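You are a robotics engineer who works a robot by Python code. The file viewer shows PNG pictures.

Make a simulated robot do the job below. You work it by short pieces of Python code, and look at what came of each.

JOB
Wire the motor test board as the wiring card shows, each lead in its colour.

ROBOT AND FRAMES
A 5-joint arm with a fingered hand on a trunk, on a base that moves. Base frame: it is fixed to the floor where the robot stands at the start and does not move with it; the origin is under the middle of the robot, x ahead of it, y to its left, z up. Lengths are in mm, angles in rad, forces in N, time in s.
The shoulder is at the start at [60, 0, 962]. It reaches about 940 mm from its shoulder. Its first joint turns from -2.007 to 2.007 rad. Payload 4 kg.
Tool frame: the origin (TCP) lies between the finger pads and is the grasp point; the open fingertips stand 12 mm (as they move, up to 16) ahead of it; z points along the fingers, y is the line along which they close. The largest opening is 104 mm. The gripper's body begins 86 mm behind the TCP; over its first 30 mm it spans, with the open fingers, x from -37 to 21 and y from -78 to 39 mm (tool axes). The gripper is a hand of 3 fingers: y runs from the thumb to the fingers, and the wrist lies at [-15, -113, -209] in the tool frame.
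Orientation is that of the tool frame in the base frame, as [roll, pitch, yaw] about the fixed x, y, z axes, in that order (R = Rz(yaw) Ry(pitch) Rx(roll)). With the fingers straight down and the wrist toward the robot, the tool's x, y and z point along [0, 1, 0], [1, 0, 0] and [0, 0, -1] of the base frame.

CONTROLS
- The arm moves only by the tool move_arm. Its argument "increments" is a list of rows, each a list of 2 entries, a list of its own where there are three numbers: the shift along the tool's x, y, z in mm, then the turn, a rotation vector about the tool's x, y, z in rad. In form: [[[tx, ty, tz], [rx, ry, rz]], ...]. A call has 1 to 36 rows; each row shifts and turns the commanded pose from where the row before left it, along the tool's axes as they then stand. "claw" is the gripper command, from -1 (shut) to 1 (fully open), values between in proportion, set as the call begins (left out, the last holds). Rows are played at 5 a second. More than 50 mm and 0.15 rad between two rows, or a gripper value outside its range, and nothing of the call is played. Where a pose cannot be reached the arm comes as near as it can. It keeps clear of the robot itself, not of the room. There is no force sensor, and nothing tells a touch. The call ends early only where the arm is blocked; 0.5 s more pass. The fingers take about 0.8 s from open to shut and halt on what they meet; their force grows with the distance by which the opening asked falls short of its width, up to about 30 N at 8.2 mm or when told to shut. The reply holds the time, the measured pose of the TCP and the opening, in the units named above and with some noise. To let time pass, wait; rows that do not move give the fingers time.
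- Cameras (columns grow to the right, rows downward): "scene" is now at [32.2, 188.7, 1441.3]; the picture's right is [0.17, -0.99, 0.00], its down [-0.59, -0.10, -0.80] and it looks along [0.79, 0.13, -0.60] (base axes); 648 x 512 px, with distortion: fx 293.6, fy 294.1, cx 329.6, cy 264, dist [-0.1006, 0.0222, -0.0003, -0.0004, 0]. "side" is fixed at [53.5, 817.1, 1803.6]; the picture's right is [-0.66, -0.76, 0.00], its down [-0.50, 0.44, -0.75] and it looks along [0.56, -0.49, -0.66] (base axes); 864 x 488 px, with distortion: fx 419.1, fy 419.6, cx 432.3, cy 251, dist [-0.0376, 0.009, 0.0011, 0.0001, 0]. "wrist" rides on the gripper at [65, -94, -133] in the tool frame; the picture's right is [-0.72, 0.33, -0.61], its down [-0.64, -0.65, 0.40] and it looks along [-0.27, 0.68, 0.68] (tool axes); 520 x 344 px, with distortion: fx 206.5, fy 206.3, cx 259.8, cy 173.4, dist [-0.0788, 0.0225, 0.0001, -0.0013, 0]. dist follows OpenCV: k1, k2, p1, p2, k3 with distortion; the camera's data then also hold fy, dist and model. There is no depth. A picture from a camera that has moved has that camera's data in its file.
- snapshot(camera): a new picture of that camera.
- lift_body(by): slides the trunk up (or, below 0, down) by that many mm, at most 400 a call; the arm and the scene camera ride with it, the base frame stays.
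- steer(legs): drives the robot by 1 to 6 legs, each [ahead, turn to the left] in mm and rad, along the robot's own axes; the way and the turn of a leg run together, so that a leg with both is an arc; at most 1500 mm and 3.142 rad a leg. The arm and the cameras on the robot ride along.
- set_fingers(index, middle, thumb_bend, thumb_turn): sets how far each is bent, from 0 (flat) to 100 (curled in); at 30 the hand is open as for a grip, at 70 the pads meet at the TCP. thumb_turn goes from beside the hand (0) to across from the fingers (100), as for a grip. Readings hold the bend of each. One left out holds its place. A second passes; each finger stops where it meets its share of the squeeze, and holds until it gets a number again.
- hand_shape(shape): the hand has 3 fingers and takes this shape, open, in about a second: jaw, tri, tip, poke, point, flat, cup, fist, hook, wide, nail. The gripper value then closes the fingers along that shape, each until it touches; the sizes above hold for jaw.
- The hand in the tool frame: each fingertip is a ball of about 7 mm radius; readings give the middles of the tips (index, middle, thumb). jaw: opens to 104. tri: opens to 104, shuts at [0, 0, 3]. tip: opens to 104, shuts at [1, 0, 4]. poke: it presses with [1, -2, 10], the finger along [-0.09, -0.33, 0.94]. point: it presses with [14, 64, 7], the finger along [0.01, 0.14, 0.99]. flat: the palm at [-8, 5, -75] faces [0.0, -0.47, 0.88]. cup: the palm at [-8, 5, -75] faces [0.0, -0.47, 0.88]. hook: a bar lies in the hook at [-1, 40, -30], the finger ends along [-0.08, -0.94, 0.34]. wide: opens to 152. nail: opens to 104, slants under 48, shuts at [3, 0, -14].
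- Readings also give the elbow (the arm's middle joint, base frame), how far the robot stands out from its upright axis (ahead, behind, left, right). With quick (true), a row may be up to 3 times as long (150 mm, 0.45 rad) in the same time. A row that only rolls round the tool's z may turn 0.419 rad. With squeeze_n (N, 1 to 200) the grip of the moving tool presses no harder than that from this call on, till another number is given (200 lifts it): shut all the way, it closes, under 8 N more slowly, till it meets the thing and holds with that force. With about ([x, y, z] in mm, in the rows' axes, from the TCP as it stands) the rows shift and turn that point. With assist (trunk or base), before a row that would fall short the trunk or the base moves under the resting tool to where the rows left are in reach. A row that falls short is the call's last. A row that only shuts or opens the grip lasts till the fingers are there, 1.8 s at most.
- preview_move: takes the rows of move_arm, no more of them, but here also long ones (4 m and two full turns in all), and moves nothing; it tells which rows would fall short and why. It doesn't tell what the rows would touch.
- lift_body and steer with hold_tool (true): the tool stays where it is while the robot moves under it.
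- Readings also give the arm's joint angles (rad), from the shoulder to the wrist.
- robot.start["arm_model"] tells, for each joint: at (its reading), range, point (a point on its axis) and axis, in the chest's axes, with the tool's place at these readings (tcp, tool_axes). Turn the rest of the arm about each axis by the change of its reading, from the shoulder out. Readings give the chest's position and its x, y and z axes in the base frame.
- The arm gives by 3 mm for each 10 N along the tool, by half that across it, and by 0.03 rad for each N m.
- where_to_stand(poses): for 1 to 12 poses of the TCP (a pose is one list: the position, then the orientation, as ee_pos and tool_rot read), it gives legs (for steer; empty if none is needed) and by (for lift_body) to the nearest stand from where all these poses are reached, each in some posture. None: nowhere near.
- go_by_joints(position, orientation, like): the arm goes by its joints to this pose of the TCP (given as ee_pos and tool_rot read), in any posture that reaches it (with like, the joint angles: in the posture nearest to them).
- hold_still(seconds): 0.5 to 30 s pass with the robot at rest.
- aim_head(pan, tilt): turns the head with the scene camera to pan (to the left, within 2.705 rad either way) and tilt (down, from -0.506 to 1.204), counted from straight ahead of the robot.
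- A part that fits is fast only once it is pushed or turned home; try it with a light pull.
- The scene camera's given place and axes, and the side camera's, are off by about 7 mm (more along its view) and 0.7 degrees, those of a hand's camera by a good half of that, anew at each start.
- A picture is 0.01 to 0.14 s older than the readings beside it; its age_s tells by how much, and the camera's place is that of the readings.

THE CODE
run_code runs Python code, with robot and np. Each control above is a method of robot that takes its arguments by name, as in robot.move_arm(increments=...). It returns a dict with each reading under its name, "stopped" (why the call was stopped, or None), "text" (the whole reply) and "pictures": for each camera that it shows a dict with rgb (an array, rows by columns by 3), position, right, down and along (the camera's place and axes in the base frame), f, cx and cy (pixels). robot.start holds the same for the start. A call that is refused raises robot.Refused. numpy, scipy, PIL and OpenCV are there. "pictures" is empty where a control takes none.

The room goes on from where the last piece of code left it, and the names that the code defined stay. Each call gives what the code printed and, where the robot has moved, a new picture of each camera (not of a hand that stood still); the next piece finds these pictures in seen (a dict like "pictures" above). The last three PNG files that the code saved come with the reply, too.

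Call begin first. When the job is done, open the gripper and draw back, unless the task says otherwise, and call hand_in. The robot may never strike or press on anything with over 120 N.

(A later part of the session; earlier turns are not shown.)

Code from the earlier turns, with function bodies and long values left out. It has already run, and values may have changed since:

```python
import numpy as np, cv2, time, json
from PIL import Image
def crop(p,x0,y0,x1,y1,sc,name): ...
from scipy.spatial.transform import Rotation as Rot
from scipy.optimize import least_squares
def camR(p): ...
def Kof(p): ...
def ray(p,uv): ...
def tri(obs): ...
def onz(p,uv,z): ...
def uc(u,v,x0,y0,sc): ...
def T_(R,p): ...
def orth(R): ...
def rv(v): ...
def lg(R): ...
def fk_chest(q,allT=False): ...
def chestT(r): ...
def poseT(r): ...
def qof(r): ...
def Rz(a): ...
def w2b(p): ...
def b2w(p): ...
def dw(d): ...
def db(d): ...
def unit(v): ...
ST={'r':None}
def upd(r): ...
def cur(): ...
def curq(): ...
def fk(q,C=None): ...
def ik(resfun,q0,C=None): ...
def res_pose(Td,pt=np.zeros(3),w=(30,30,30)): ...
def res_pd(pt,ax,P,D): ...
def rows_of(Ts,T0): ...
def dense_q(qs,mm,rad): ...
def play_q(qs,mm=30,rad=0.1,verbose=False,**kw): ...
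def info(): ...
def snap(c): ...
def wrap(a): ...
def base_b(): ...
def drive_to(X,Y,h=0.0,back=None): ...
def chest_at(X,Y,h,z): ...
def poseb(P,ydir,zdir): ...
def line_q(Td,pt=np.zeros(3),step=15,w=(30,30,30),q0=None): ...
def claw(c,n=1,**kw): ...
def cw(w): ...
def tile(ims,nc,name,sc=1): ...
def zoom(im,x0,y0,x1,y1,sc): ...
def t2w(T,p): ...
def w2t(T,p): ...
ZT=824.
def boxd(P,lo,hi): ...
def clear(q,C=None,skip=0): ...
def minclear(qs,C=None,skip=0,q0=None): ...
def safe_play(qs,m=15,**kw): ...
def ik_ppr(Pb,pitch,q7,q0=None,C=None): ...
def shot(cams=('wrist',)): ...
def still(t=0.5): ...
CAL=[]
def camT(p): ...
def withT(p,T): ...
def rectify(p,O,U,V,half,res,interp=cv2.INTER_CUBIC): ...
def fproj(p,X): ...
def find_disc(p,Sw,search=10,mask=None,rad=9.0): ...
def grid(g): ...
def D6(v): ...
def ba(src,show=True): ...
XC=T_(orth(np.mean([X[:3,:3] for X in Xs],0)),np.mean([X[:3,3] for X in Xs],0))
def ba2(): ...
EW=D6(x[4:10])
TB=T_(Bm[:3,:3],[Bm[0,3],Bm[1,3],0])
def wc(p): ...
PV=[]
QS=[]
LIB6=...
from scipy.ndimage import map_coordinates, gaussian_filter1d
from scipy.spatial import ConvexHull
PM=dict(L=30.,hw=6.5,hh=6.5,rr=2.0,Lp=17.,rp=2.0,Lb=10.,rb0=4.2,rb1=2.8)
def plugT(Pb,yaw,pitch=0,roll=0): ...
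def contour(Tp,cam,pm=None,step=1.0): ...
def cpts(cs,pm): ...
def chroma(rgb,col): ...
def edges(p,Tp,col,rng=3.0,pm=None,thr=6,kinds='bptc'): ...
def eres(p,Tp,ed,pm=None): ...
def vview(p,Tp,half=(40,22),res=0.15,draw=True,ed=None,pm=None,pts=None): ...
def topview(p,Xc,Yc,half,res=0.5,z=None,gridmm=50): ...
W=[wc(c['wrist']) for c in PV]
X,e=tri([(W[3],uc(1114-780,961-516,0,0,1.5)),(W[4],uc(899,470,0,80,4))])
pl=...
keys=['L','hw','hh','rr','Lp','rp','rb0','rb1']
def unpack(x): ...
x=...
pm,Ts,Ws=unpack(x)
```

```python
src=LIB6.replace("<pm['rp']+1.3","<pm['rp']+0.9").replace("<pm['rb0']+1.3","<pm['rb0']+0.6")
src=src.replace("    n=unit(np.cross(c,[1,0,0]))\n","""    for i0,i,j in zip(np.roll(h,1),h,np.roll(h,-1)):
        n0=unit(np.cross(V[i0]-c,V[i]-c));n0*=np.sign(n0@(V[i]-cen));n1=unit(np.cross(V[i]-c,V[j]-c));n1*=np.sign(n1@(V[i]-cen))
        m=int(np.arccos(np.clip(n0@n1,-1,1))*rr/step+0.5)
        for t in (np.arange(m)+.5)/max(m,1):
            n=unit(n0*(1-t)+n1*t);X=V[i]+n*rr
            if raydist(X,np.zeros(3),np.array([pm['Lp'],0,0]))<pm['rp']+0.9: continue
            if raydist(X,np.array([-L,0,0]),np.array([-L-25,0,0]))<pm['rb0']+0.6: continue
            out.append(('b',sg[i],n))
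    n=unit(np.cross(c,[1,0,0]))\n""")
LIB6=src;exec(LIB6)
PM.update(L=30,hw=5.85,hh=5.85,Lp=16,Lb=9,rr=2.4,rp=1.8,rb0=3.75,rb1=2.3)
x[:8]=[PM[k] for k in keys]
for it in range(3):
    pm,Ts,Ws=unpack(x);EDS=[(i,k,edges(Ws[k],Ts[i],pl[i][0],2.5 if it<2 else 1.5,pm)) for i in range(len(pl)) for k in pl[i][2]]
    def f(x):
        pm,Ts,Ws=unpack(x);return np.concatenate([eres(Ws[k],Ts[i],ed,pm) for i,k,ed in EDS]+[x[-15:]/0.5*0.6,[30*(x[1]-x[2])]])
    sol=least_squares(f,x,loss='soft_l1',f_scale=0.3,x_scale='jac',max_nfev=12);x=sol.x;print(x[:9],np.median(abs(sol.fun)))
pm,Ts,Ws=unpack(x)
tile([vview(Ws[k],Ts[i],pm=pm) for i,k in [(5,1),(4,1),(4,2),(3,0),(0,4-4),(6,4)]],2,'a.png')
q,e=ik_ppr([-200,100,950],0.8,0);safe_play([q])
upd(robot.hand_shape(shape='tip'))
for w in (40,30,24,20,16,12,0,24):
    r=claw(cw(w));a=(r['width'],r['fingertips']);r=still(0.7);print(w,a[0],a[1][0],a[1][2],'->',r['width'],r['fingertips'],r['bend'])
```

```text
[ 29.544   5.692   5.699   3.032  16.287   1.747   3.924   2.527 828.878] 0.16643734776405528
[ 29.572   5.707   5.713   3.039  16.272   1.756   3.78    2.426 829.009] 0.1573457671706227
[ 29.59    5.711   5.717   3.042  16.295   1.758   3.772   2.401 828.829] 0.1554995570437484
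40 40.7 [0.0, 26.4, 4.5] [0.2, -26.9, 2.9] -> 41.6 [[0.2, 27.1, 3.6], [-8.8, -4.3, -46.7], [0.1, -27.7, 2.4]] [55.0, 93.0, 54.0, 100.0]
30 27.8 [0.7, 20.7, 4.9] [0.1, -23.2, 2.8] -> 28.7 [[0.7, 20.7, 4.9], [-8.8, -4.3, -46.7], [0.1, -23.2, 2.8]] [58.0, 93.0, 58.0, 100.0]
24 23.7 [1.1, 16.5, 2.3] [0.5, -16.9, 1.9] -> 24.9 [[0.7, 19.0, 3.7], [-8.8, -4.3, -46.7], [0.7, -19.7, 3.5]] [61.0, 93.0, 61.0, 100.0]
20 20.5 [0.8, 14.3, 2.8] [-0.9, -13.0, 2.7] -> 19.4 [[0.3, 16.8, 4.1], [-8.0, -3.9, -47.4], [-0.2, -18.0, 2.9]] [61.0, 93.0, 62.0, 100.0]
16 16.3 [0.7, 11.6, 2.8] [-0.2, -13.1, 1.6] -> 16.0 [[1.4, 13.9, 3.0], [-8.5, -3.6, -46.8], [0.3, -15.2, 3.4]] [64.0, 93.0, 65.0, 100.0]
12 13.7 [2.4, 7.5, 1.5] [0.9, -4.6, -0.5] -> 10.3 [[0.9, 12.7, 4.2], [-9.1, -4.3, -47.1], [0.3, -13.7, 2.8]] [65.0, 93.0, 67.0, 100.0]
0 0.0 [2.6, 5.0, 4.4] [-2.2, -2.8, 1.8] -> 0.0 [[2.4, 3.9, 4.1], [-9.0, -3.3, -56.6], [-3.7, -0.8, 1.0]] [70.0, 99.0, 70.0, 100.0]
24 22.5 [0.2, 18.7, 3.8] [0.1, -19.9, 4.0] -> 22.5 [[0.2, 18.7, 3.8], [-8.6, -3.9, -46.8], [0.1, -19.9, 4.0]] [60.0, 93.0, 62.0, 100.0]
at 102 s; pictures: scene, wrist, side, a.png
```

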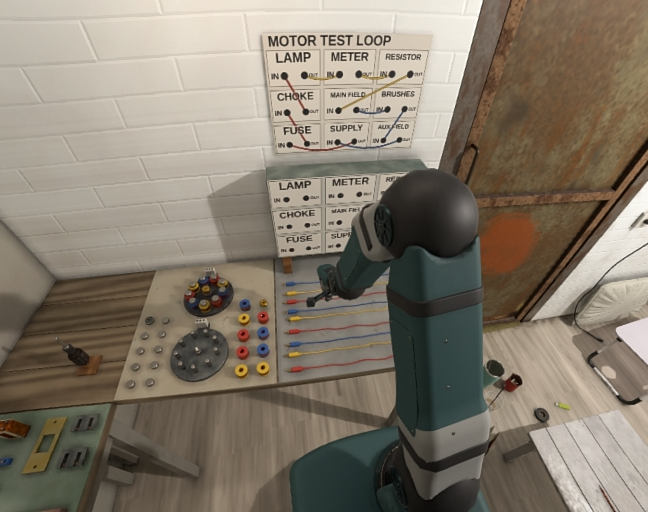

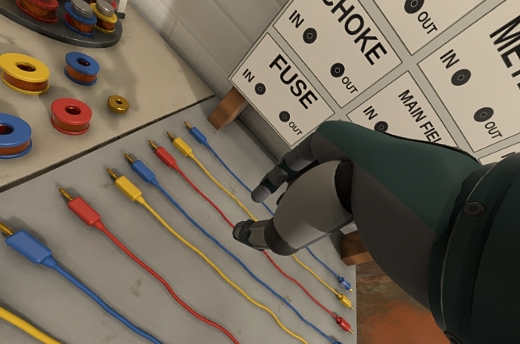

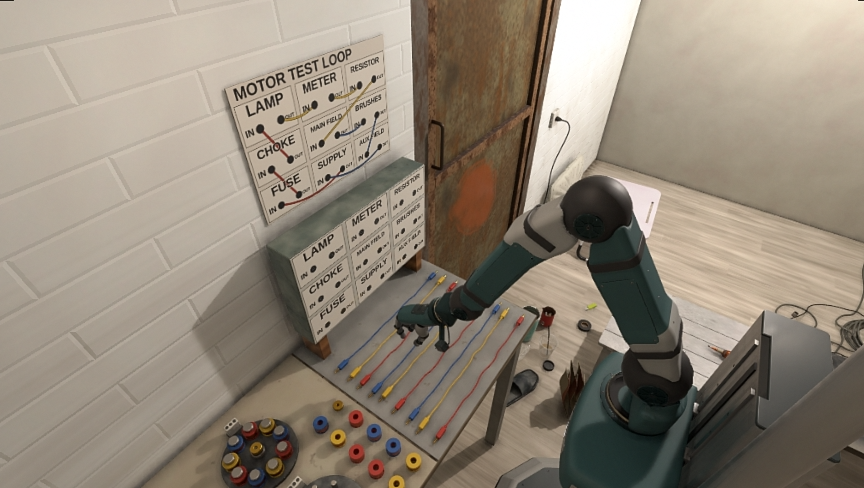

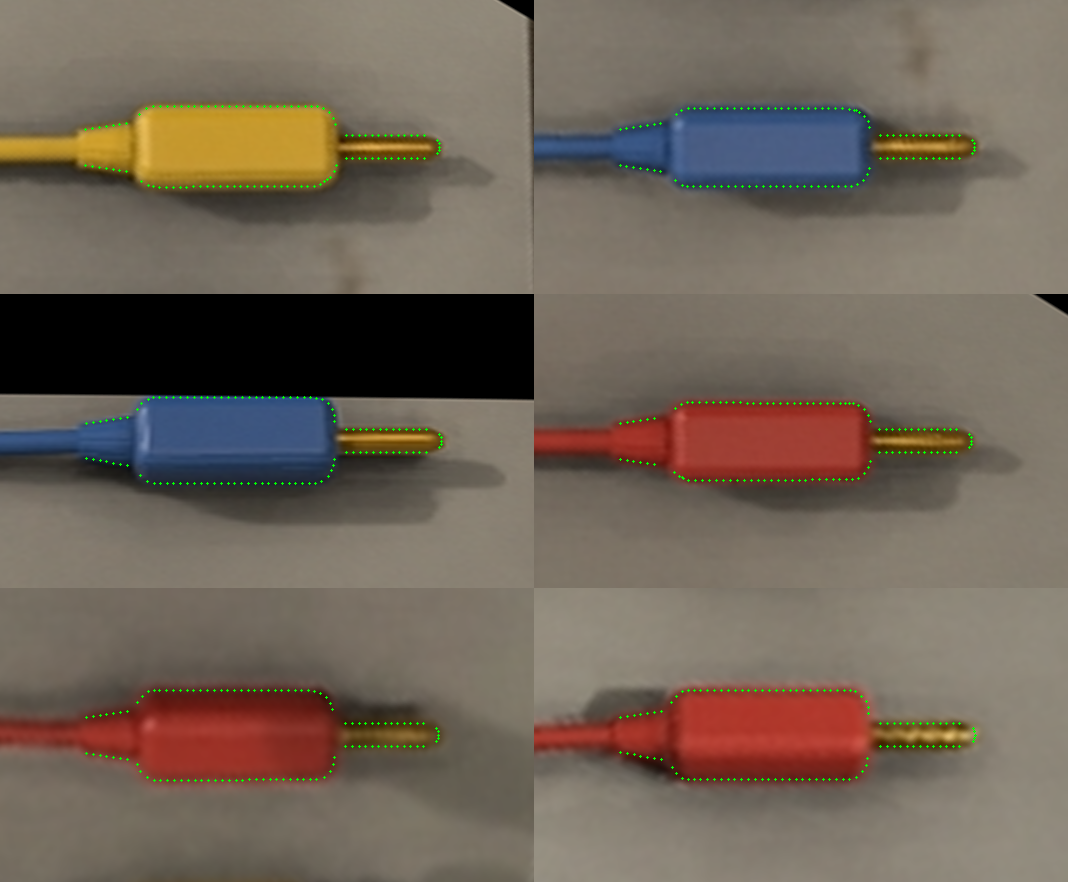

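```python
PM.update(L=29.6,hw=5.71,hh=5.71,Lp=16.3,Lb=9,rr=3.0,rp=1.76,rb0=3.77,rb1=2.4)
ZP=828.8;ZT=ZP-6
Xs=[np.linalg.inv(c['T'])@camT(c['wrist']) for c in CAL+PV]
XCn=T_(orth(np.mean([X[:3,:3] for X in Xs],0)),np.mean([X[:3,3] for X in Xs],0));print(XCn[:3,3],XC[:3,3]);XC=XCn;XW=XC@EW
LIB7=r'''
PIN=np.array([0.6,0,3.4])
HS=np.array([[0.6,14,3.6,7],[0.6,-14,3,7],[2,25,-17,9],[4,33,-42,10],[-11,25,-45,10],[-11,36,-62,10],[5,26,-85,16],[-15,26,-85,16],[-8,0,-105,28],[-10,-35,-120,32],[0,-25,-20,10],[-3,-38,-50,15],[-5,-42,-80,20],[-15,-71,-153,42],[-15,-113,-209,50],[68,-104,-142,24],[35,-95,-155,18]],float)
HN=['idx','th','i2','i3','m2','m3','kn1','kn2','palm','palm2','t2','t3','t4','roll','wrist','cam','camarm']
XS=[]
def look(wait=0.5):
    if wait: still(wait)
    p=snap('wrist');XS.append(np.linalg.inv(cur())@camT(p));p=wc(p);p['Tt']=camT(p)@np.linalg.inv(XW);p['r']=ST['r'];return p
def fit_table(p,col,X,Y,yaw,rngs=(5,3,2,1.5),z=None,free=False,kinds='bptc'):
    """plug lying on the table; X,Y: centre of the body (board frame)"""
    z=ZP if z is None else z
    mk=lambda v:plugT([v[0],v[1],z],v[2],*(v[3:5] if free else (0,0)))@T_(np.eye(3),[15,0,0])
    v=np.array([X,Y,yaw,0,0],float)
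    for rg in rngs:
        ed=edges(p,mk(v),col,rg,kinds=kinds)
        sol=least_squares(lambda v:np.r_[eres(p,mk(v),ed),v[3:5]*2],v,loss='cauchy',f_scale=max(0.3,rg/6),x_scale=[1,1,.05,.05,.05]);v=sol.x
    e=eres(p,mk(v),ed);print('plug at',v[:2].round(1),'yaw',np.degrees(v[2:]).round(1),'inl',int((abs(e)<0.5).sum()),'/',ed['ntot'],'med',np.median(abs(e)).round(2))
    return v[:3],mk(v)
def res_grasp(Pw,yawy=None,alpha=None,tilt=0.0):
    def f(T):
        r=[T[:3,:3]@PIN+T[:3,3]-Pw,[200*(T[2,1]-tilt)]]
        if yawy is not None: y=db(T[:3,1]);r.append([200*wrap(np.arctan2(y[1],y[0])-yawy)])
        else: r.append([200*(np.arctan2(T[2,0],-T[2,2])-alpha)])
        return np.concatenate(r)
    return f
def galpha(T): return np.degrees(np.arctan2(T[2,0],-T[2,2]))
def gyaw(T): y=db(T[:3,1]);return np.degrees(np.arctan2(y[1],y[0]))+90
def grasp_q(Pb,yaw=None,alpha=None,C=None,q0=None,tilt=0.0):
    if q0 is None: q0=ik_ppr(Pb,0.8,0.3,np.array([0,0.6,1.9,0,0.3]),C)[0]
    q,e=ik(res_grasp(b2w(Pb),None if yaw is None else yaw-np.pi/2,alpha,tilt),q0,C)
    if e>0.5: raise Exception('no grasp pose %.1f'%e)
    return q
def rel_to(Td,p,pt=PIN,step=15,w=(30,30,30)):
    """joint path that takes the tool from its measured pose (picture p) to Td"""
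    return line_q(Td@np.linalg.inv(p['Tt'])@fk(curq()),pt,step,w)[0]
def shift(d,pt=PIN,step=15,w=(30,30,30)):
    return line_q(T_(np.eye(3),dw(d))@fk(curq()),pt,step,w)[0]
def tipsb(p): return w2b(t2w(p['Tt'],np.array(p['r']['fingertips'])[[0,2]]))
'''
exec(LIB7)
q=grasp_q([-91,206,ZT+7+30],yaw=np.pi/2);print(q,galpha(fk(q)),minclear([q]))
safe_play([q]);p=look();v,Tp=fit_table(p,'yellow',-91,206,np.pi/2);print(tipsb(p))
Image.fromarray(vview(p,Tp,half=(60,40))).save('a.png')
```

```text
[  65.131  -94.022 -131.426] [  65.111  -94.151 -131.282]
[-0.209  0.893  1.68  -0.102  0.317] 11.160357369433088 {'board': (45.0, 'm3'), 'wall': (130.0, 'm3'), 'table': (29.8, 'idx'), 'spools': (77.0, 'idx'), 'feet': (42.1, 'm3')}
plug at [-92.8 203.7] yaw [91.5  0.   0. ] inl 73 / 107 med 0.09
[[ -77.009  204.391  860.198]
 [-115.609  204.269  860.023]]
at 104 s; pictures: scene, wrist, side, a.png
```

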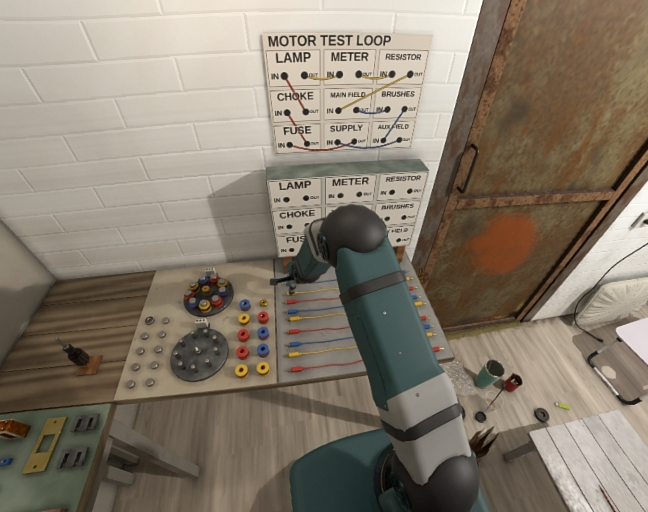

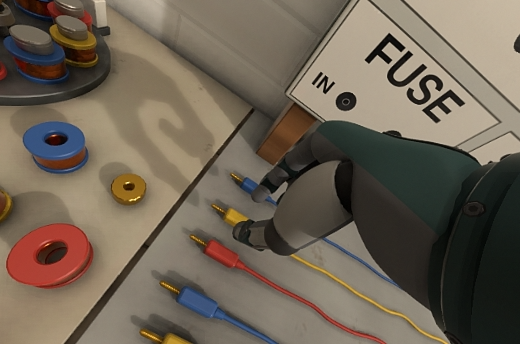

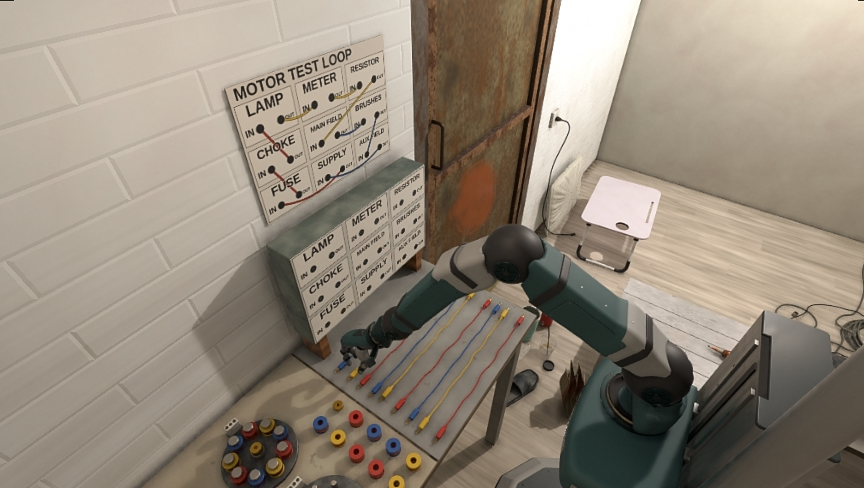

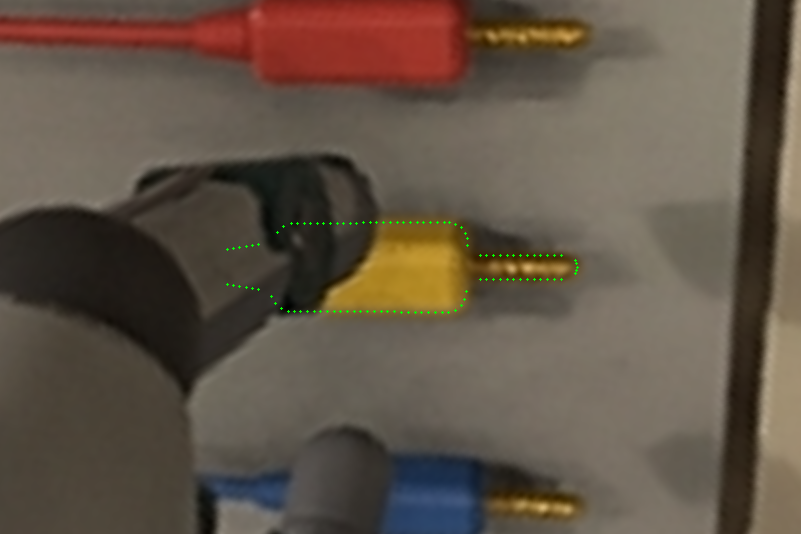

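```python
LIB8=r'''
def descend(col,v,p,back=0.0,hs=(6,0.3),yaw=None,alpha=None,tilt=0.0):
    for h in hs:
        d=np.array([np.cos(v[2]),np.sin(v[2]),0]);Pb=np.array([v[0],v[1],ZT+7+h])-back*d
        q=grasp_q(Pb,yaw=(None if alpha is not None else (v[2] if yaw is None else yaw)),alpha=alpha,q0=curq(),tilt=tilt);Td=fk(q)
        play_q(rel_to(Td,p),mm=8,rad=0.05);p=look();v,Tp=fit_table(p,col,*v,rngs=(3,2,1.5));tb=tipsb(p)
        d=np.array([np.cos(v[2]),np.sin(v[2]),0]);m=w2b(t2w(p['Tt'],PIN))-[v[0],v[1],ZT+7]
        print('  pinch along %.1f across %.1f up %.1f'%(m@d,m@np.cross([0,0,1],d),m[2]),'tips z',(tb[:,2]-ZT-7).round(1),'alpha %.1f skew %.1f'%(galpha(p['Tt']),gyaw(p['Tt'])-np.degrees(v[2])))
    return v,Tp,p
def inhand(p,Tp): 
    H=np.linalg.inv(p['Tt'])@Tp;return H
def showH(H):
    a=H[:3,0];print('  in hand: centre',t2w(H,[-15,0,0]).round(1),'tip',t2w(H,[16.3,0,0]).round(1),'alpha %.1f skew %.1f'%(np.degrees(np.arctan2(a[2],a[0])),np.degrees(np.arcsin(a[1]))),'roll %.1f'%np.degrees(np.arctan2(H[1,2],-H[1,1])))
'''
exec(LIB8)
v,Tp,p=descend('yellow',v,p,back=1)
im0=vview(p,Tp)
r=claw(-1,squeeze_n=12);r=still();print(r['width'],r['fingertips'])
p=look(0);v,Tp=fit_table(p,'yellow',*v,free=True);im1=vview(p,Tp);H=inhand(p,Tp);showH(H)
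play_q(shift([0,0,25]),mm=8);p=look();im2=vview(p,p['Tt']@H);print(p['r']['width'],p['r']['fingertips'])
tile([im0,im1,im2],2,'a.png')
```

```text
plug at [-92.  204.4] yaw [91.5  0.   0. ] inl 79 / 108 med 0.07
  pinch along 0.5 across -0.7 up 6.3 tips z [5.9 5.5] alpha 10.1 skew -0.2
plug at [-92.3 204.7] yaw [91.6  0.   0. ] inl 71 / 109 med 0.09
  pinch along -0.7 across 0.7 up 3.3 tips z [2.8 3.6] alpha 9.8 skew -0.2
5.6 [[0.4, 10.2, 5.3], [-8.8, -4.0, -49.5], [-0.7, -12.1, 2.7]]
plug at [-91.2 204.8] yaw [96.   3.3  7.5] inl 77 / 106 med 0.08
  in hand: centre [2.1 0.  8.2] tip [33.1 -2.4 11.8] alpha 6.6 skew -4.6 roll 7.8
4.8 [[0.4, 10.2, 5.3], [-9.1, -3.2, -58.6], [-0.7, -12.1, 2.7]]
at 109 s; pictures: scene, wrist, side, a.png
```

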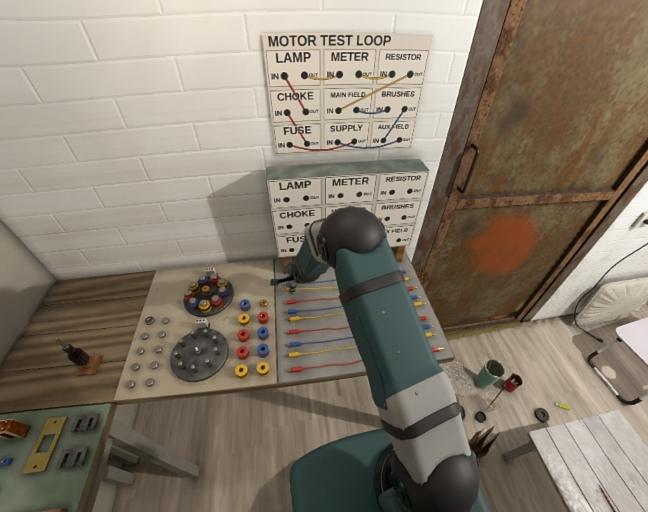

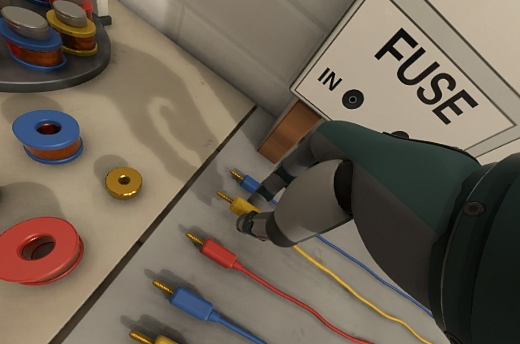

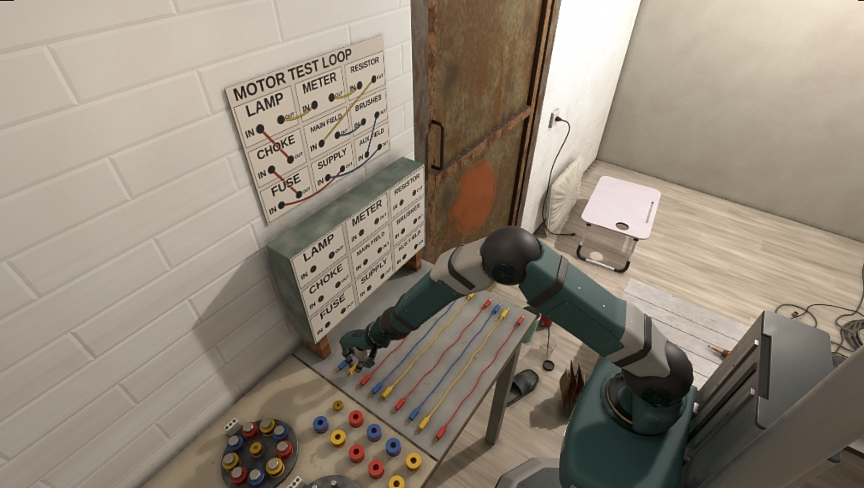

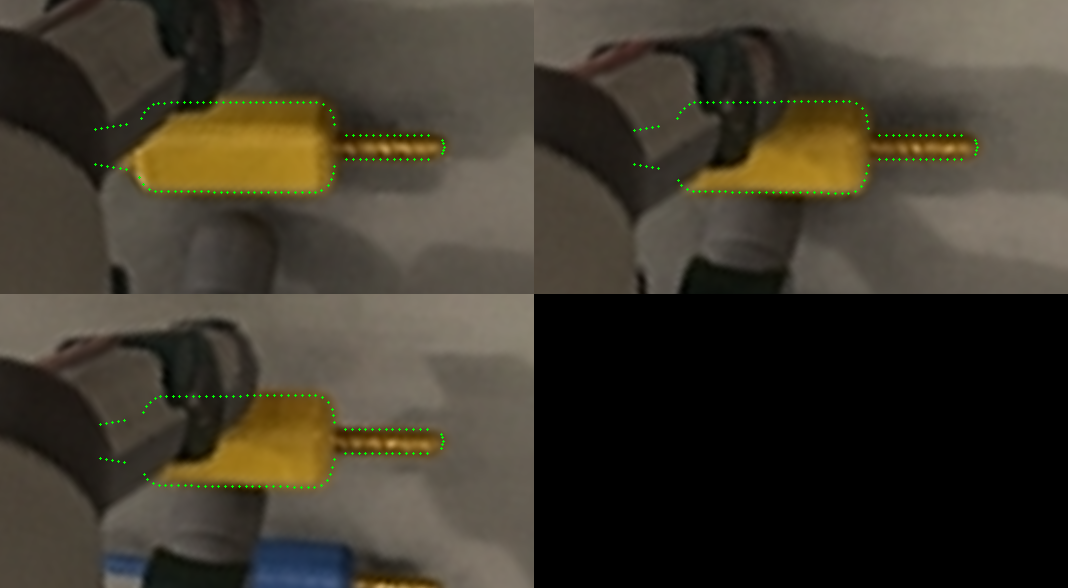

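```python
play_q(shift([0,0,15]),mm=8);p=look()
for d in [(0,0,-6),(0,0,-3),(0,0,-1),(0,0,-1),(0,0,2),(0,0,2),(2,0,0),(-2,0,0),(-2,0,0),(0,2,0),(0,-2,0),(0,-2,0),(0,0,0)]:
    T0=p['Tt'];e0=cur()
    r=upd(robot.move_arm(increments=[[(T0[:3,:3].T@dw(d)).tolist(),[0,0,0]]]));p=look()
    print(d,db(p['Tt'][:3,3]-T0[:3,3]).round(1),db(cur()[:3,3]-e0[:3,3]).round(1),(1000*lg(T0[:3,:3].T@p['Tt'][:3,:3])).round(0),r['stopped'],w2b(p['Tt'][:3,3]).round(1),r['chest position'][2])
print(r['text'])
```

```text
(0, 0, -6) [ 1.3 -1.7 -6.6] [ 0.5 -0.2 -5.1] [-1. -1.  0.] None [-90.9 200.3 866.7] 1160.4
(0, 0, -3) [-1.5  1.9 -3.3] [-1.5  0.8 -2.5] [ 1.  1. -0.] None [-92.4 202.2 863.3] 1160.4
(0, 0, -1) [ 0.2  0.2 -1.1] [-1.4  0.5 -0.6] [ 1.  1. -1.] None [-92.2 202.4 862.2] 1160.4
(0, 0, -1) [0.7 0.6 0.4] [ 1.7  0.5 -2.4] [-0. -1. -2.] None [-91.5 203.  862.6] 1160.4
(0, 0, 2) [-0.4 -0.9  1.4] [ 0.2 -2.1  3.3] [2. 1. 0.] None [-91.9 202.1 864. ] 1160.4
(0, 0, 2) [ 1.8 -0.5  3.3] [0.3 0.7 1. ] [-2.  0.  0.] None [-90.1 201.6 867.3] 1160.4
(2, 0, 0) [ 0.1  0.2 -1.6] [ 0.2 -0.1 -0.4] [-0. -1.  1.] None [-89.9 201.9 865.7] 1160.4
(-2, 0, 0) [-1.3 -0.7  1.4] [0.3 1.1 1.2] [ 0.  1. -1.] None [-91.2 201.2 867.1] 1160.4
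(-2, 0, 0) [-2.2  1.4  0.1] [-2.7 -0.1  0.6] [ 0. -1. -0.] None [-93.4 202.6 867.3] 1160.4
(0, 2, 0) [-0.8  1.8 -0.2] [-0.8  1.3 -1.1] [ 1.  0. -2.] None [-94.2 204.4 867.1] 1160.4
(0, -2, 0) [ 1.9 -1.2 -1.1] [ 2.  -2.4 -0.3] [-2. -0.  3.] None [-92.3 203.2 866. ] 1160.4
(0, -2, 0) [-1.9 -1.6 -0.1] [-1.6 -0.  -1.2] [ 0. -1. -1.] None [-94.2 201.5 865.9] 1160.4
(0, 0, 0) [-0. -0.  0.] [0. 0. 0.] [ 0. -0.  0.] None [-94.2 201.5 865.9] 1160.4
t: 125.7
ee_pos: [645.1, 566.4, 864.4]
tool_rot: [-3.134, -0.17, 1.836]
width: 2.1
shape: tip
bend: [64.0, 100.0, 68.0, 100.0]
fingertips: [[0.9, 11.1, 5.3], [-9.1, -3.2, -58.6], [-0.7, -12.1, 2.7]]
joint angles: [-0.206, 0.88, 0.0, 1.686, 0.0, -0.082, 0.283]
elbow: [354.5, 382.4, 1344.8]
joints allow a turn about the tool's z of: [0.0, 0.0]
trunk travel left (down, up): [-673.0, 317.0]
robot x, y, heading: [44.8, 227.4, 0.284]
stands out: [716.0, 286.0, 326.0, 326.0]
chest position: [44.2, 230.1, 1160.4]
chest axes: [[0.9593, 0.2824, -0.0001], [-0.2824, 0.9593, -0.0001], [0.0, 0.0001, 1.0]]
head pan, tilt: [-0.199, 0.798]
at 126 s; pictures: scene, wrist, side
```

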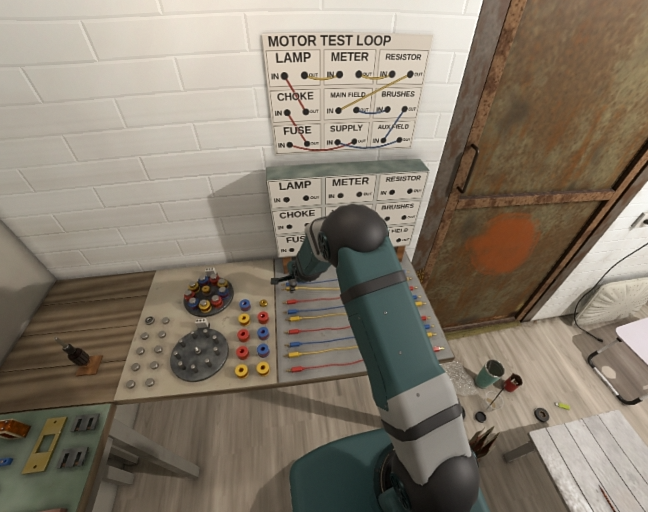

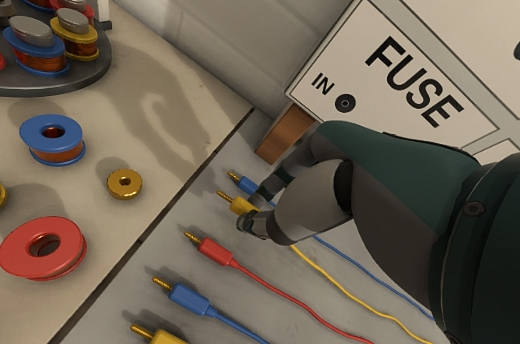

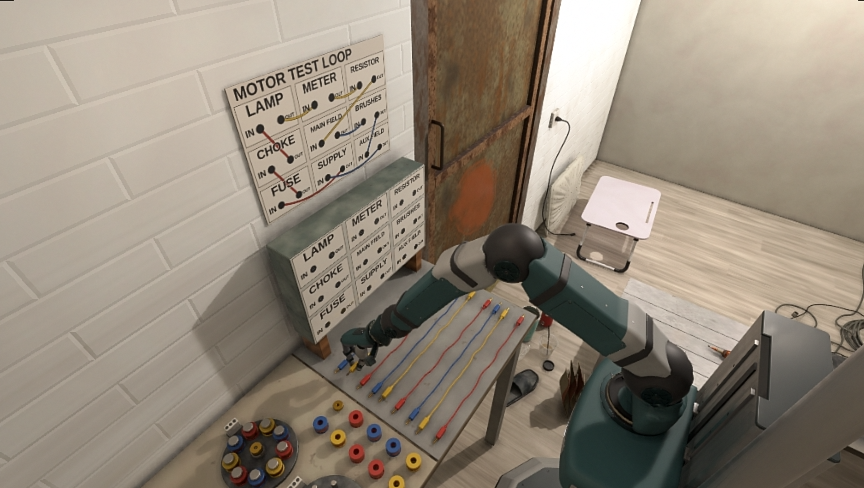

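```python
LIB9=r'''
def path_alpha(Ps,alpha,q0=None,step=25):
    q=curq() if q0 is None else q0;T=fk(q);P0=w2b(t2w(T,PIN));a0=np.radians(galpha(T));t0=T[2,1]
    pts=[P0]+[np.array(P,float) for P in Ps];L=np.r_[0,np.cumsum([np.linalg.norm(b-a) for a,b in zip(pts[:-1],pts[1:])])]
    n=int(max(1,np.ceil(L[-1]/step),np.ceil(abs(alpha-a0)/0.08)));qs=[]
    for k in range(1,n+1):
        s_=L[-1]*k/n;P=np.array([np.interp(s_,L,[p_[i] for p_ in pts]) for i in range(3)])
        q=grasp_q(P,alpha=a0+(alpha-a0)*k/n,q0=q,tilt=t0*(1-k/n));qs.append(q)
    return qs
def pinb(): return w2b(t2w(cur(),PIN))
def sidez(name='s.png',box=(270,130,560,460),sc=3): crop(snap('side'),*box,sc,name)
'''
exec(LIB9)
Ps=[[-92-15*np.sin(t),-185+385*np.cos(t),ZT+385*np.sin(t)] for t in np.radians([15,30,45,60,72])]
qs=path_alpha(Ps,np.radians(10));print(minclear(qs));safe_play(qs,mm=20)
p=look();ims=[vview(p,p['Tt']@H)];print(p['r']['width'],p['r']['fingertips'])
upd(robot.aim_head(pan=-0.35,tilt=0.7))
sidez();tile(ims,1,'a.png')
```

```text
{'board': (47.2, 'm3'), 'wall': (132.2, 'm3'), 'table': (45.0, 'idx'), 'spools': (83.8, 'idx'), 'feet': (45.9, 'i3')}
3.1 [[0.9, 11.1, 5.3], [-9.1, -3.2, -58.6], [-0.7, -12.1, 2.7]]
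at 137 s; pictures: scene, wrist, side, s.png, a.png
```

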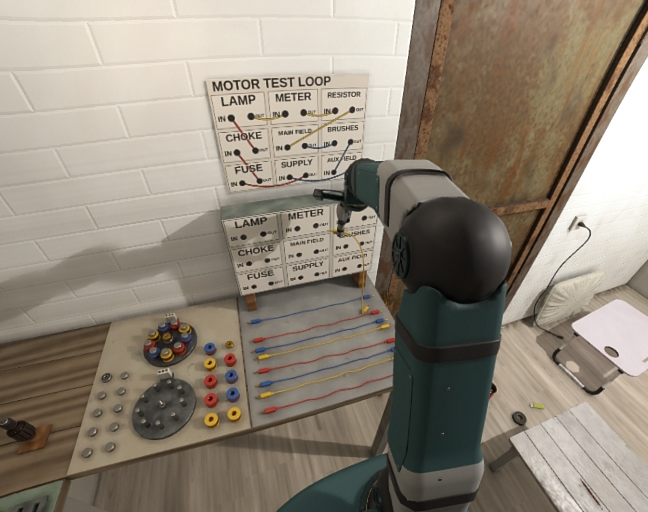

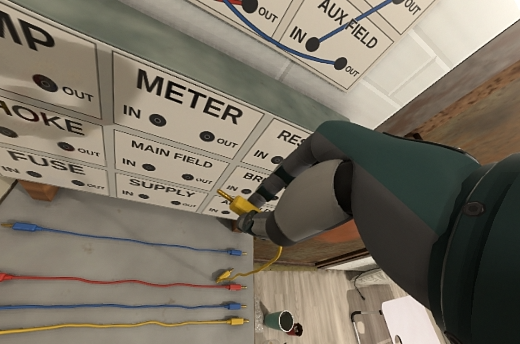

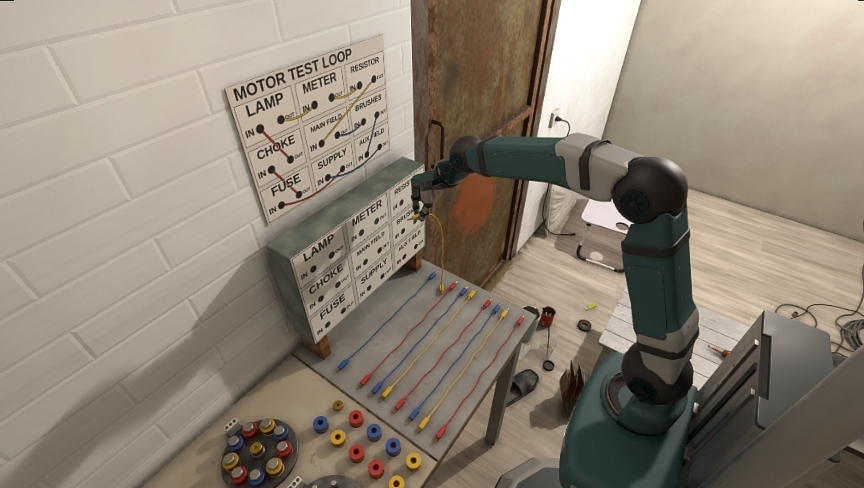

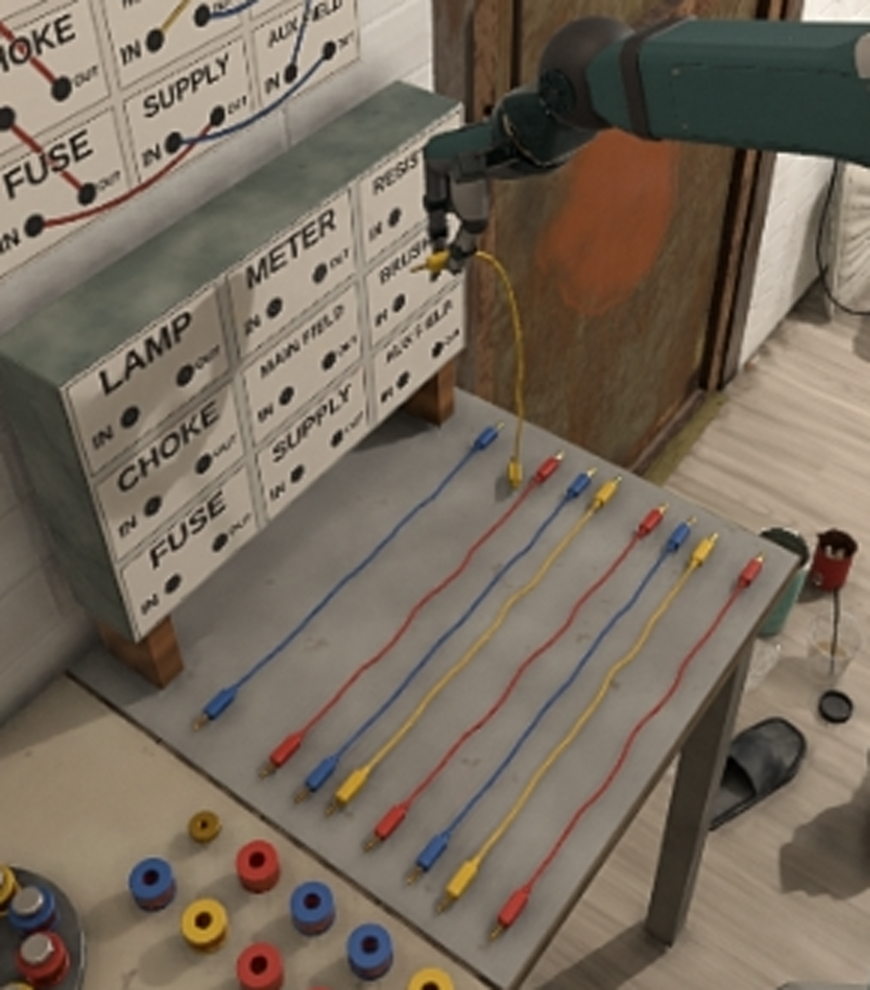

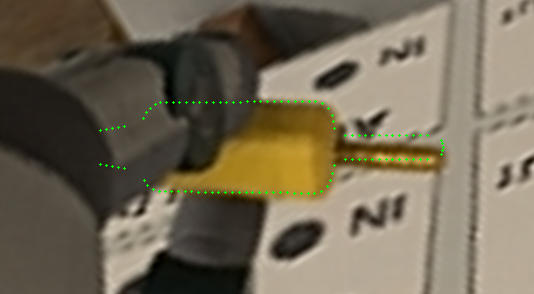

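```python
LIB10=r'''
def path_yaw(Ps,yaw,q0=None,step=25):
    q=curq() if q0 is None else q0;T=fk(q);P0=w2b(t2w(T,PIN));a0=np.radians(gyaw(T));t0=T[2,1];yaw=a0+wrap(yaw-a0)
    pts=[P0]+[np.array(P,float) for P in Ps];L=np.r_[0,np.cumsum([np.linalg.norm(b-a) for a,b in zip(pts[:-1],pts[1:])])]
    n=int(max(1,np.ceil(L[-1]/step),np.ceil(abs(yaw-a0)/0.06)));qs=[]
    for k in range(1,n+1):
        s_=L[-1]*k/n;P=np.array([np.interp(s_,L,[p_[i] for p_ in pts]) for i in range(3)])
        q=grasp_q(P,yaw=a0+(yaw-a0)*k/n,q0=q,tilt=t0*(1-k/n));qs.append(q)
    return qs
'''
exec(LIB10)
print(pinb(),gyaw(cur()))
P=pinb()
qs=path_yaw([P+[0,0,45],[-222,-100,P[2]+45]],np.radians(90));safe_play(qs,mm=15)
still(1.5);p=look();print(pinb());sidez()
ps=snap('scene');crop(ps,280,150,440,400,4,'b.png')
Image.fromarray(vview(p,p['Tt']@H)).save('a.png')
```

```text
[-106.995  -68.099 1188.252] 66.2315699016046
[-222.582 -100.14  1232.448]
at 148 s; pictures: scene, wrist, side, s.png, b.png, a.png
```

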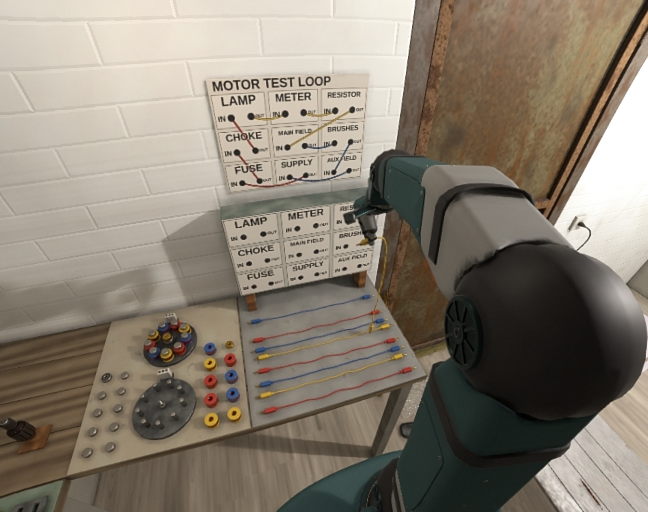

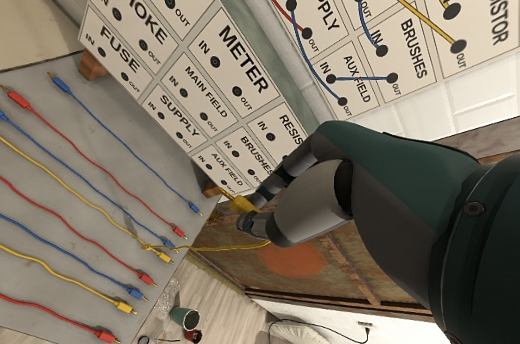

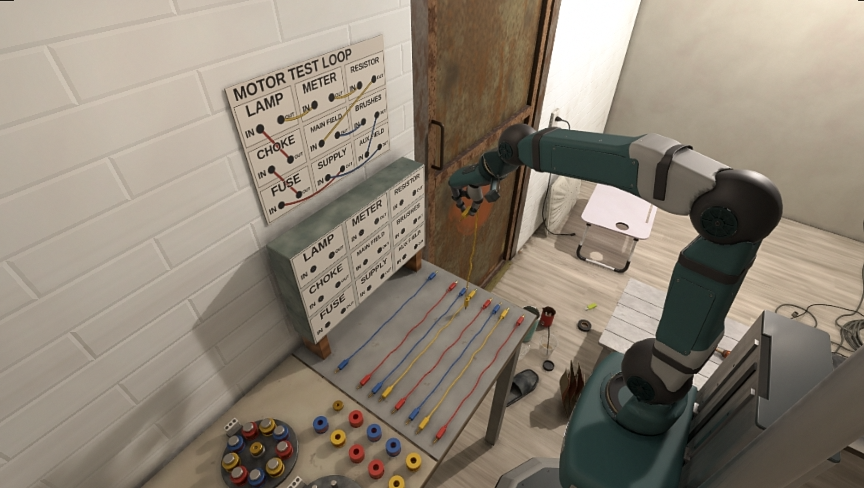

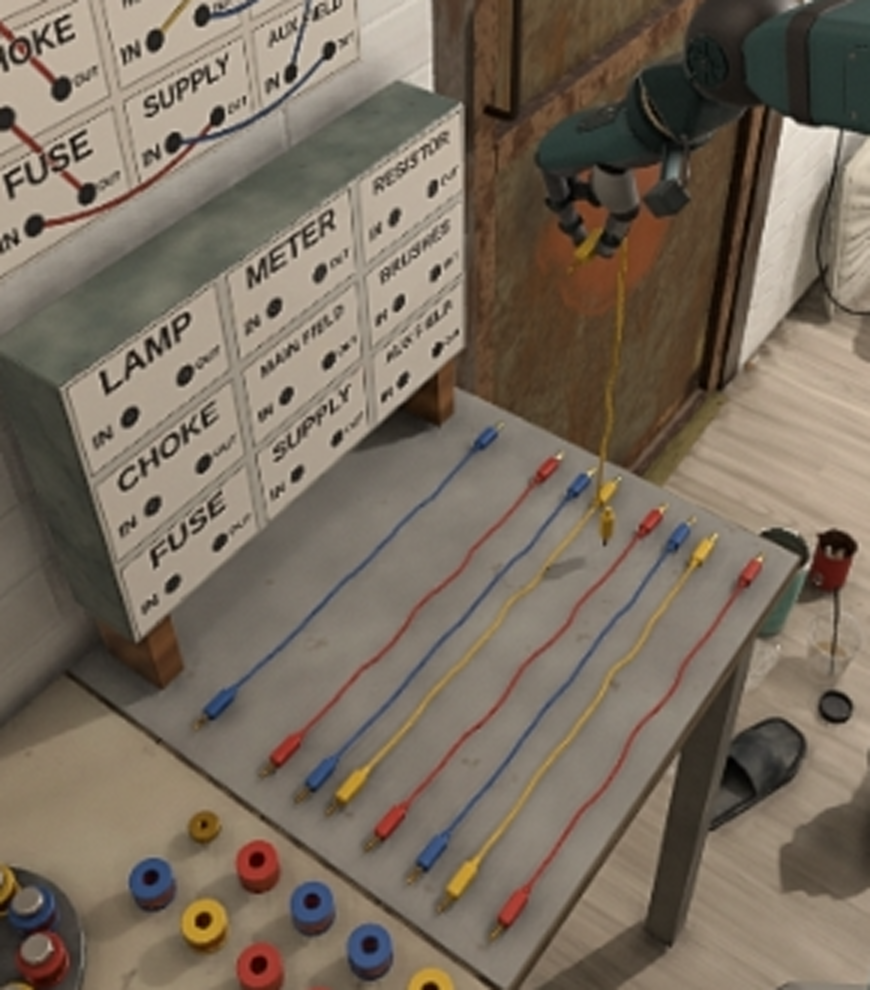

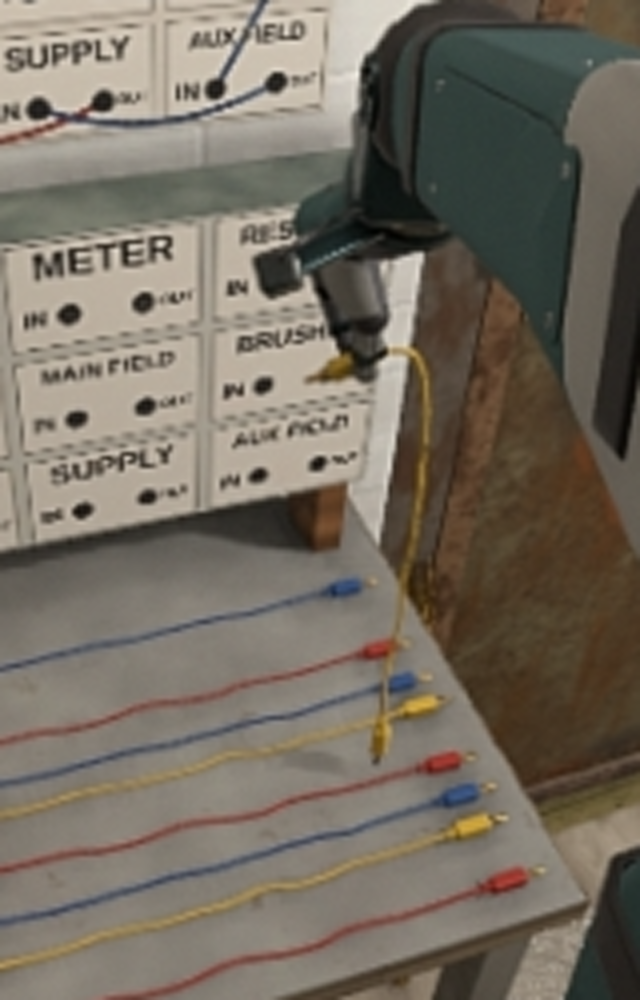

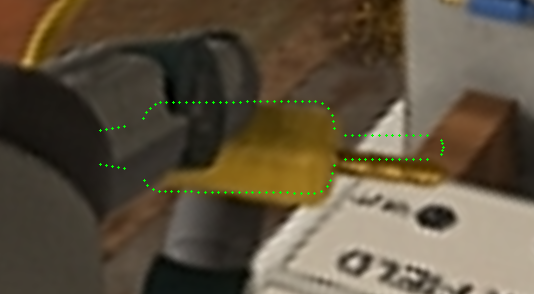

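```python
LIB11=r'''
def hmod(H0,v):
    # turn about the pinch point (tool axes), then shift
    R=rv(v[3:6]);return T_(R,PIN-R@PIN+v[:3])@H0
def fit_hand(p,col,H0,Href=None,rngs=(6,4,2.5,1.5),sp=(0.7,0.4,0.7,0.10,0.6,0.03),kinds='bpt',quiet=False,search=True):
    Href=H0 if Href is None else Href;sp=np.array(sp)
    R=H0[:3,:3]@Href[:3,:3].T;v=np.r_[H0[:3,3]-(R@(Href[:3,3]-PIN)+PIN),lg(R)]
    mk=lambda v:p['Tt']@hmod(Href,v)
    if search:
        Cg=chroma(p['rgb'],'yellow');best=None
        for a in np.arange(-0.6,0.61,0.03):
            vv=v+[0,0,0,0,a,0];uv=fproj(p,t2w(mk(vv),np.c_[np.arange(3,15.1,1.5),np.zeros((9,2))]));sc=map_coordinates(Cg,[uv[:,1],uv[:,0]],order=1).mean()-8*abs(a)
            if best is None or sc>best[0]: best=(sc,vv)
        v=best[1];rngs=(2.5,2,1.5)
    for rg in rngs:
        ed=edges(p,mk(v),col,rg,kinds=kinds);wt=np.array([1.0 if c[0]!='b' else 0.6 for c in ed['cs']])
        def f(v):
            e=eres(p,mk(v),ed);c=max(0.3,rg/6);e=np.sign(e)*c*np.sqrt(np.log1p((e/c)**2));return np.r_[e*wt/0.5,v/sp]
        sol=least_squares(f,v,x_scale=[1,1,1,.05,.05,.05]);v=sol.x
    e=eres(p,mk(v),ed);Hn=hmod(Href,v)
    if not quiet: print('  fit inl %d/%d med %.2f'%((abs(e)<0.5).sum(),ed['ntot'],np.median(abs(e))),end='');showH(Hn)
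    return Hn
'''
exec(LIB11)
H1=fit_hand(p,'yellow',H);ims=[vview(p,p['Tt']@H1)]
for i in range(2):
    p=look(3);H1=fit_hand(p,'yellow',H1,H);print(p['r']['t'],p['r']['width'],p['r']['fingertips'])
r=claw(-1,squeeze_n=30)
for i in range(3):
    p=look(0.5 if i==0 else 3);H1=fit_hand(p,'yellow',H1,H);print(p['r']['t'],p['r']['width'],p['r']['fingertips'])
ims.append(vview(p,p['Tt']@H1));tile(ims,2,'a.png')
```

```text
fit inl 65/91 med 0.11  in hand: centre [3.4 0.2 7.7] tip [34.5 -1.8  5.3] alpha -4.3 skew -3.7 roll 7.2
  fit inl 67/92 med 0.12  in hand: centre [ 1.9 -0.2  7.9] tip [33.  -3.1  8.2] alpha 0.7 skew -5.4 roll 9.2
154.4 4.9 [[1.4, 9.4, 5.4], [-9.1, -3.2, -58.6], [-1.4, -12.0, 3.0]]
  fit inl 68/91 med 0.09  in hand: centre [ 2.8 -0.2  8. ] tip [33.9 -2.5  6.9] alpha -1.9 skew -4.4 roll 9.1
158.2 4.7 [[1.4, 9.4, 5.4], [-9.1, -3.2, -58.6], [-0.3, -12.2, 2.7]]
  fit inl 65/91 med 0.12  in hand: centre [3.2 0.1 7.8] tip [34.3 -2.2  5.5] alpha -4.2 skew -4.2 roll 7.4
159.5 4.0 [[1.4, 9.4, 5.4], [-7.9, -3.5, -57.3], [0.9, -10.8, 2.6]]
  fit inl 61/91 med 0.15  in hand: centre [3.2 0.1 7.7] tip [34.4 -2.   5.7] alpha -3.8 skew -3.8 roll 7.4
163.0 4.0 [[1.4, 9.4, 5.4], [-7.9, -3.5, -57.3], [0.9, -10.8, 2.6]]
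  fit inl 65/91 med 0.10  in hand: centre [2.6 0.1 7.6] tip [33.8 -2.7  5.8] alpha -3.3 skew -5.1 roll 7.8
166.0 4.0 [[1.4, 9.4, 5.4], [-7.9, -3.5, -57.3], [-0.6, -10.7, 2.7]]
at 166 s; pictures: scene, wrist, side, a.png
```

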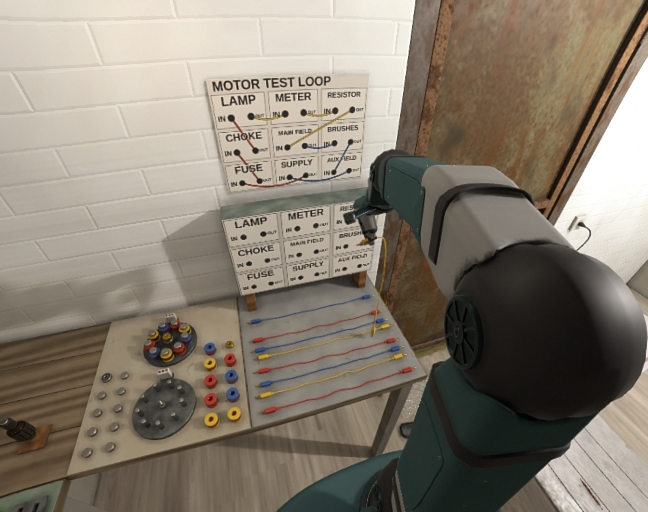

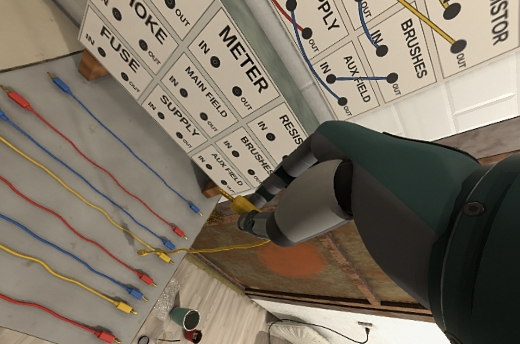

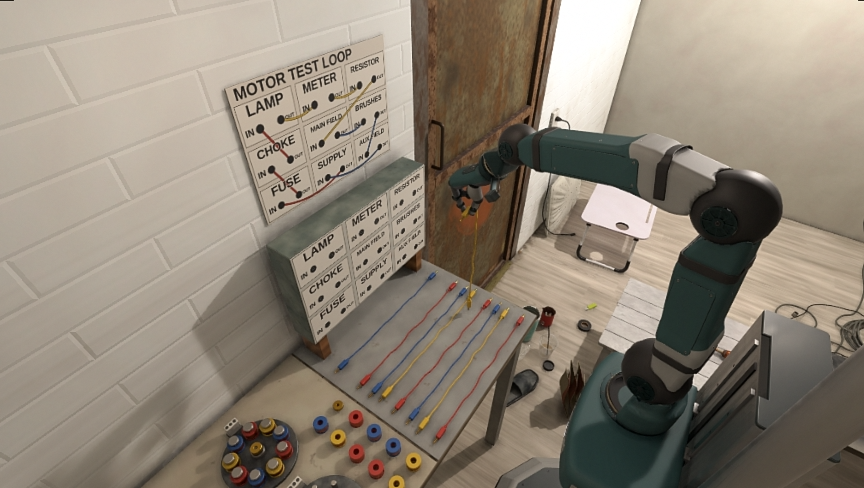

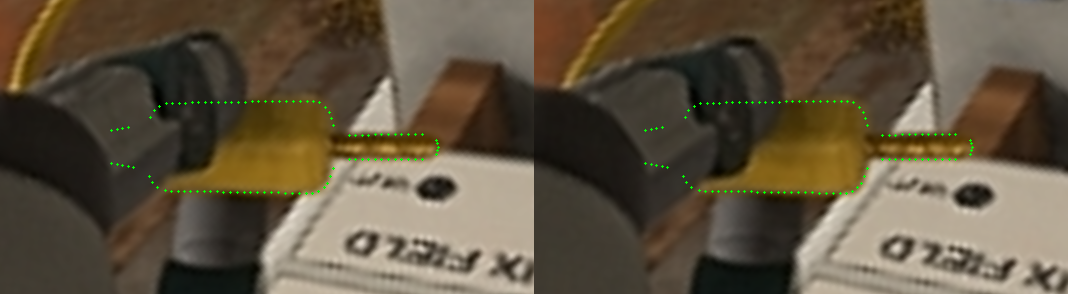

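```python
qs=path_yaw([[-225,-135,1232],[-225,-135,1205]],np.radians(90));safe_play(qs,mm=6);still(1)
Ps=[[-224,-185+372*np.cos(t),ZT+372*np.sin(t)] for t in np.radians([72,60,48])]
qs=path_yaw(Ps,np.radians(90));safe_play(qs,mm=12);p=look();H1=fit_hand(p,'yellow',H1,H);sidez()
Image.fromarray(topview(p,-200,0,(280,220),0.6)).save('a.png')
```

```text
fit inl 53/85 med 0.16  in hand: centre [4.8 0.2 7.2] tip [34.7 -1.7 -1.9] alpha -17.0 skew -3.4 roll 7.5
at 176 s; pictures: scene, wrist, side, s.png, a.png
```

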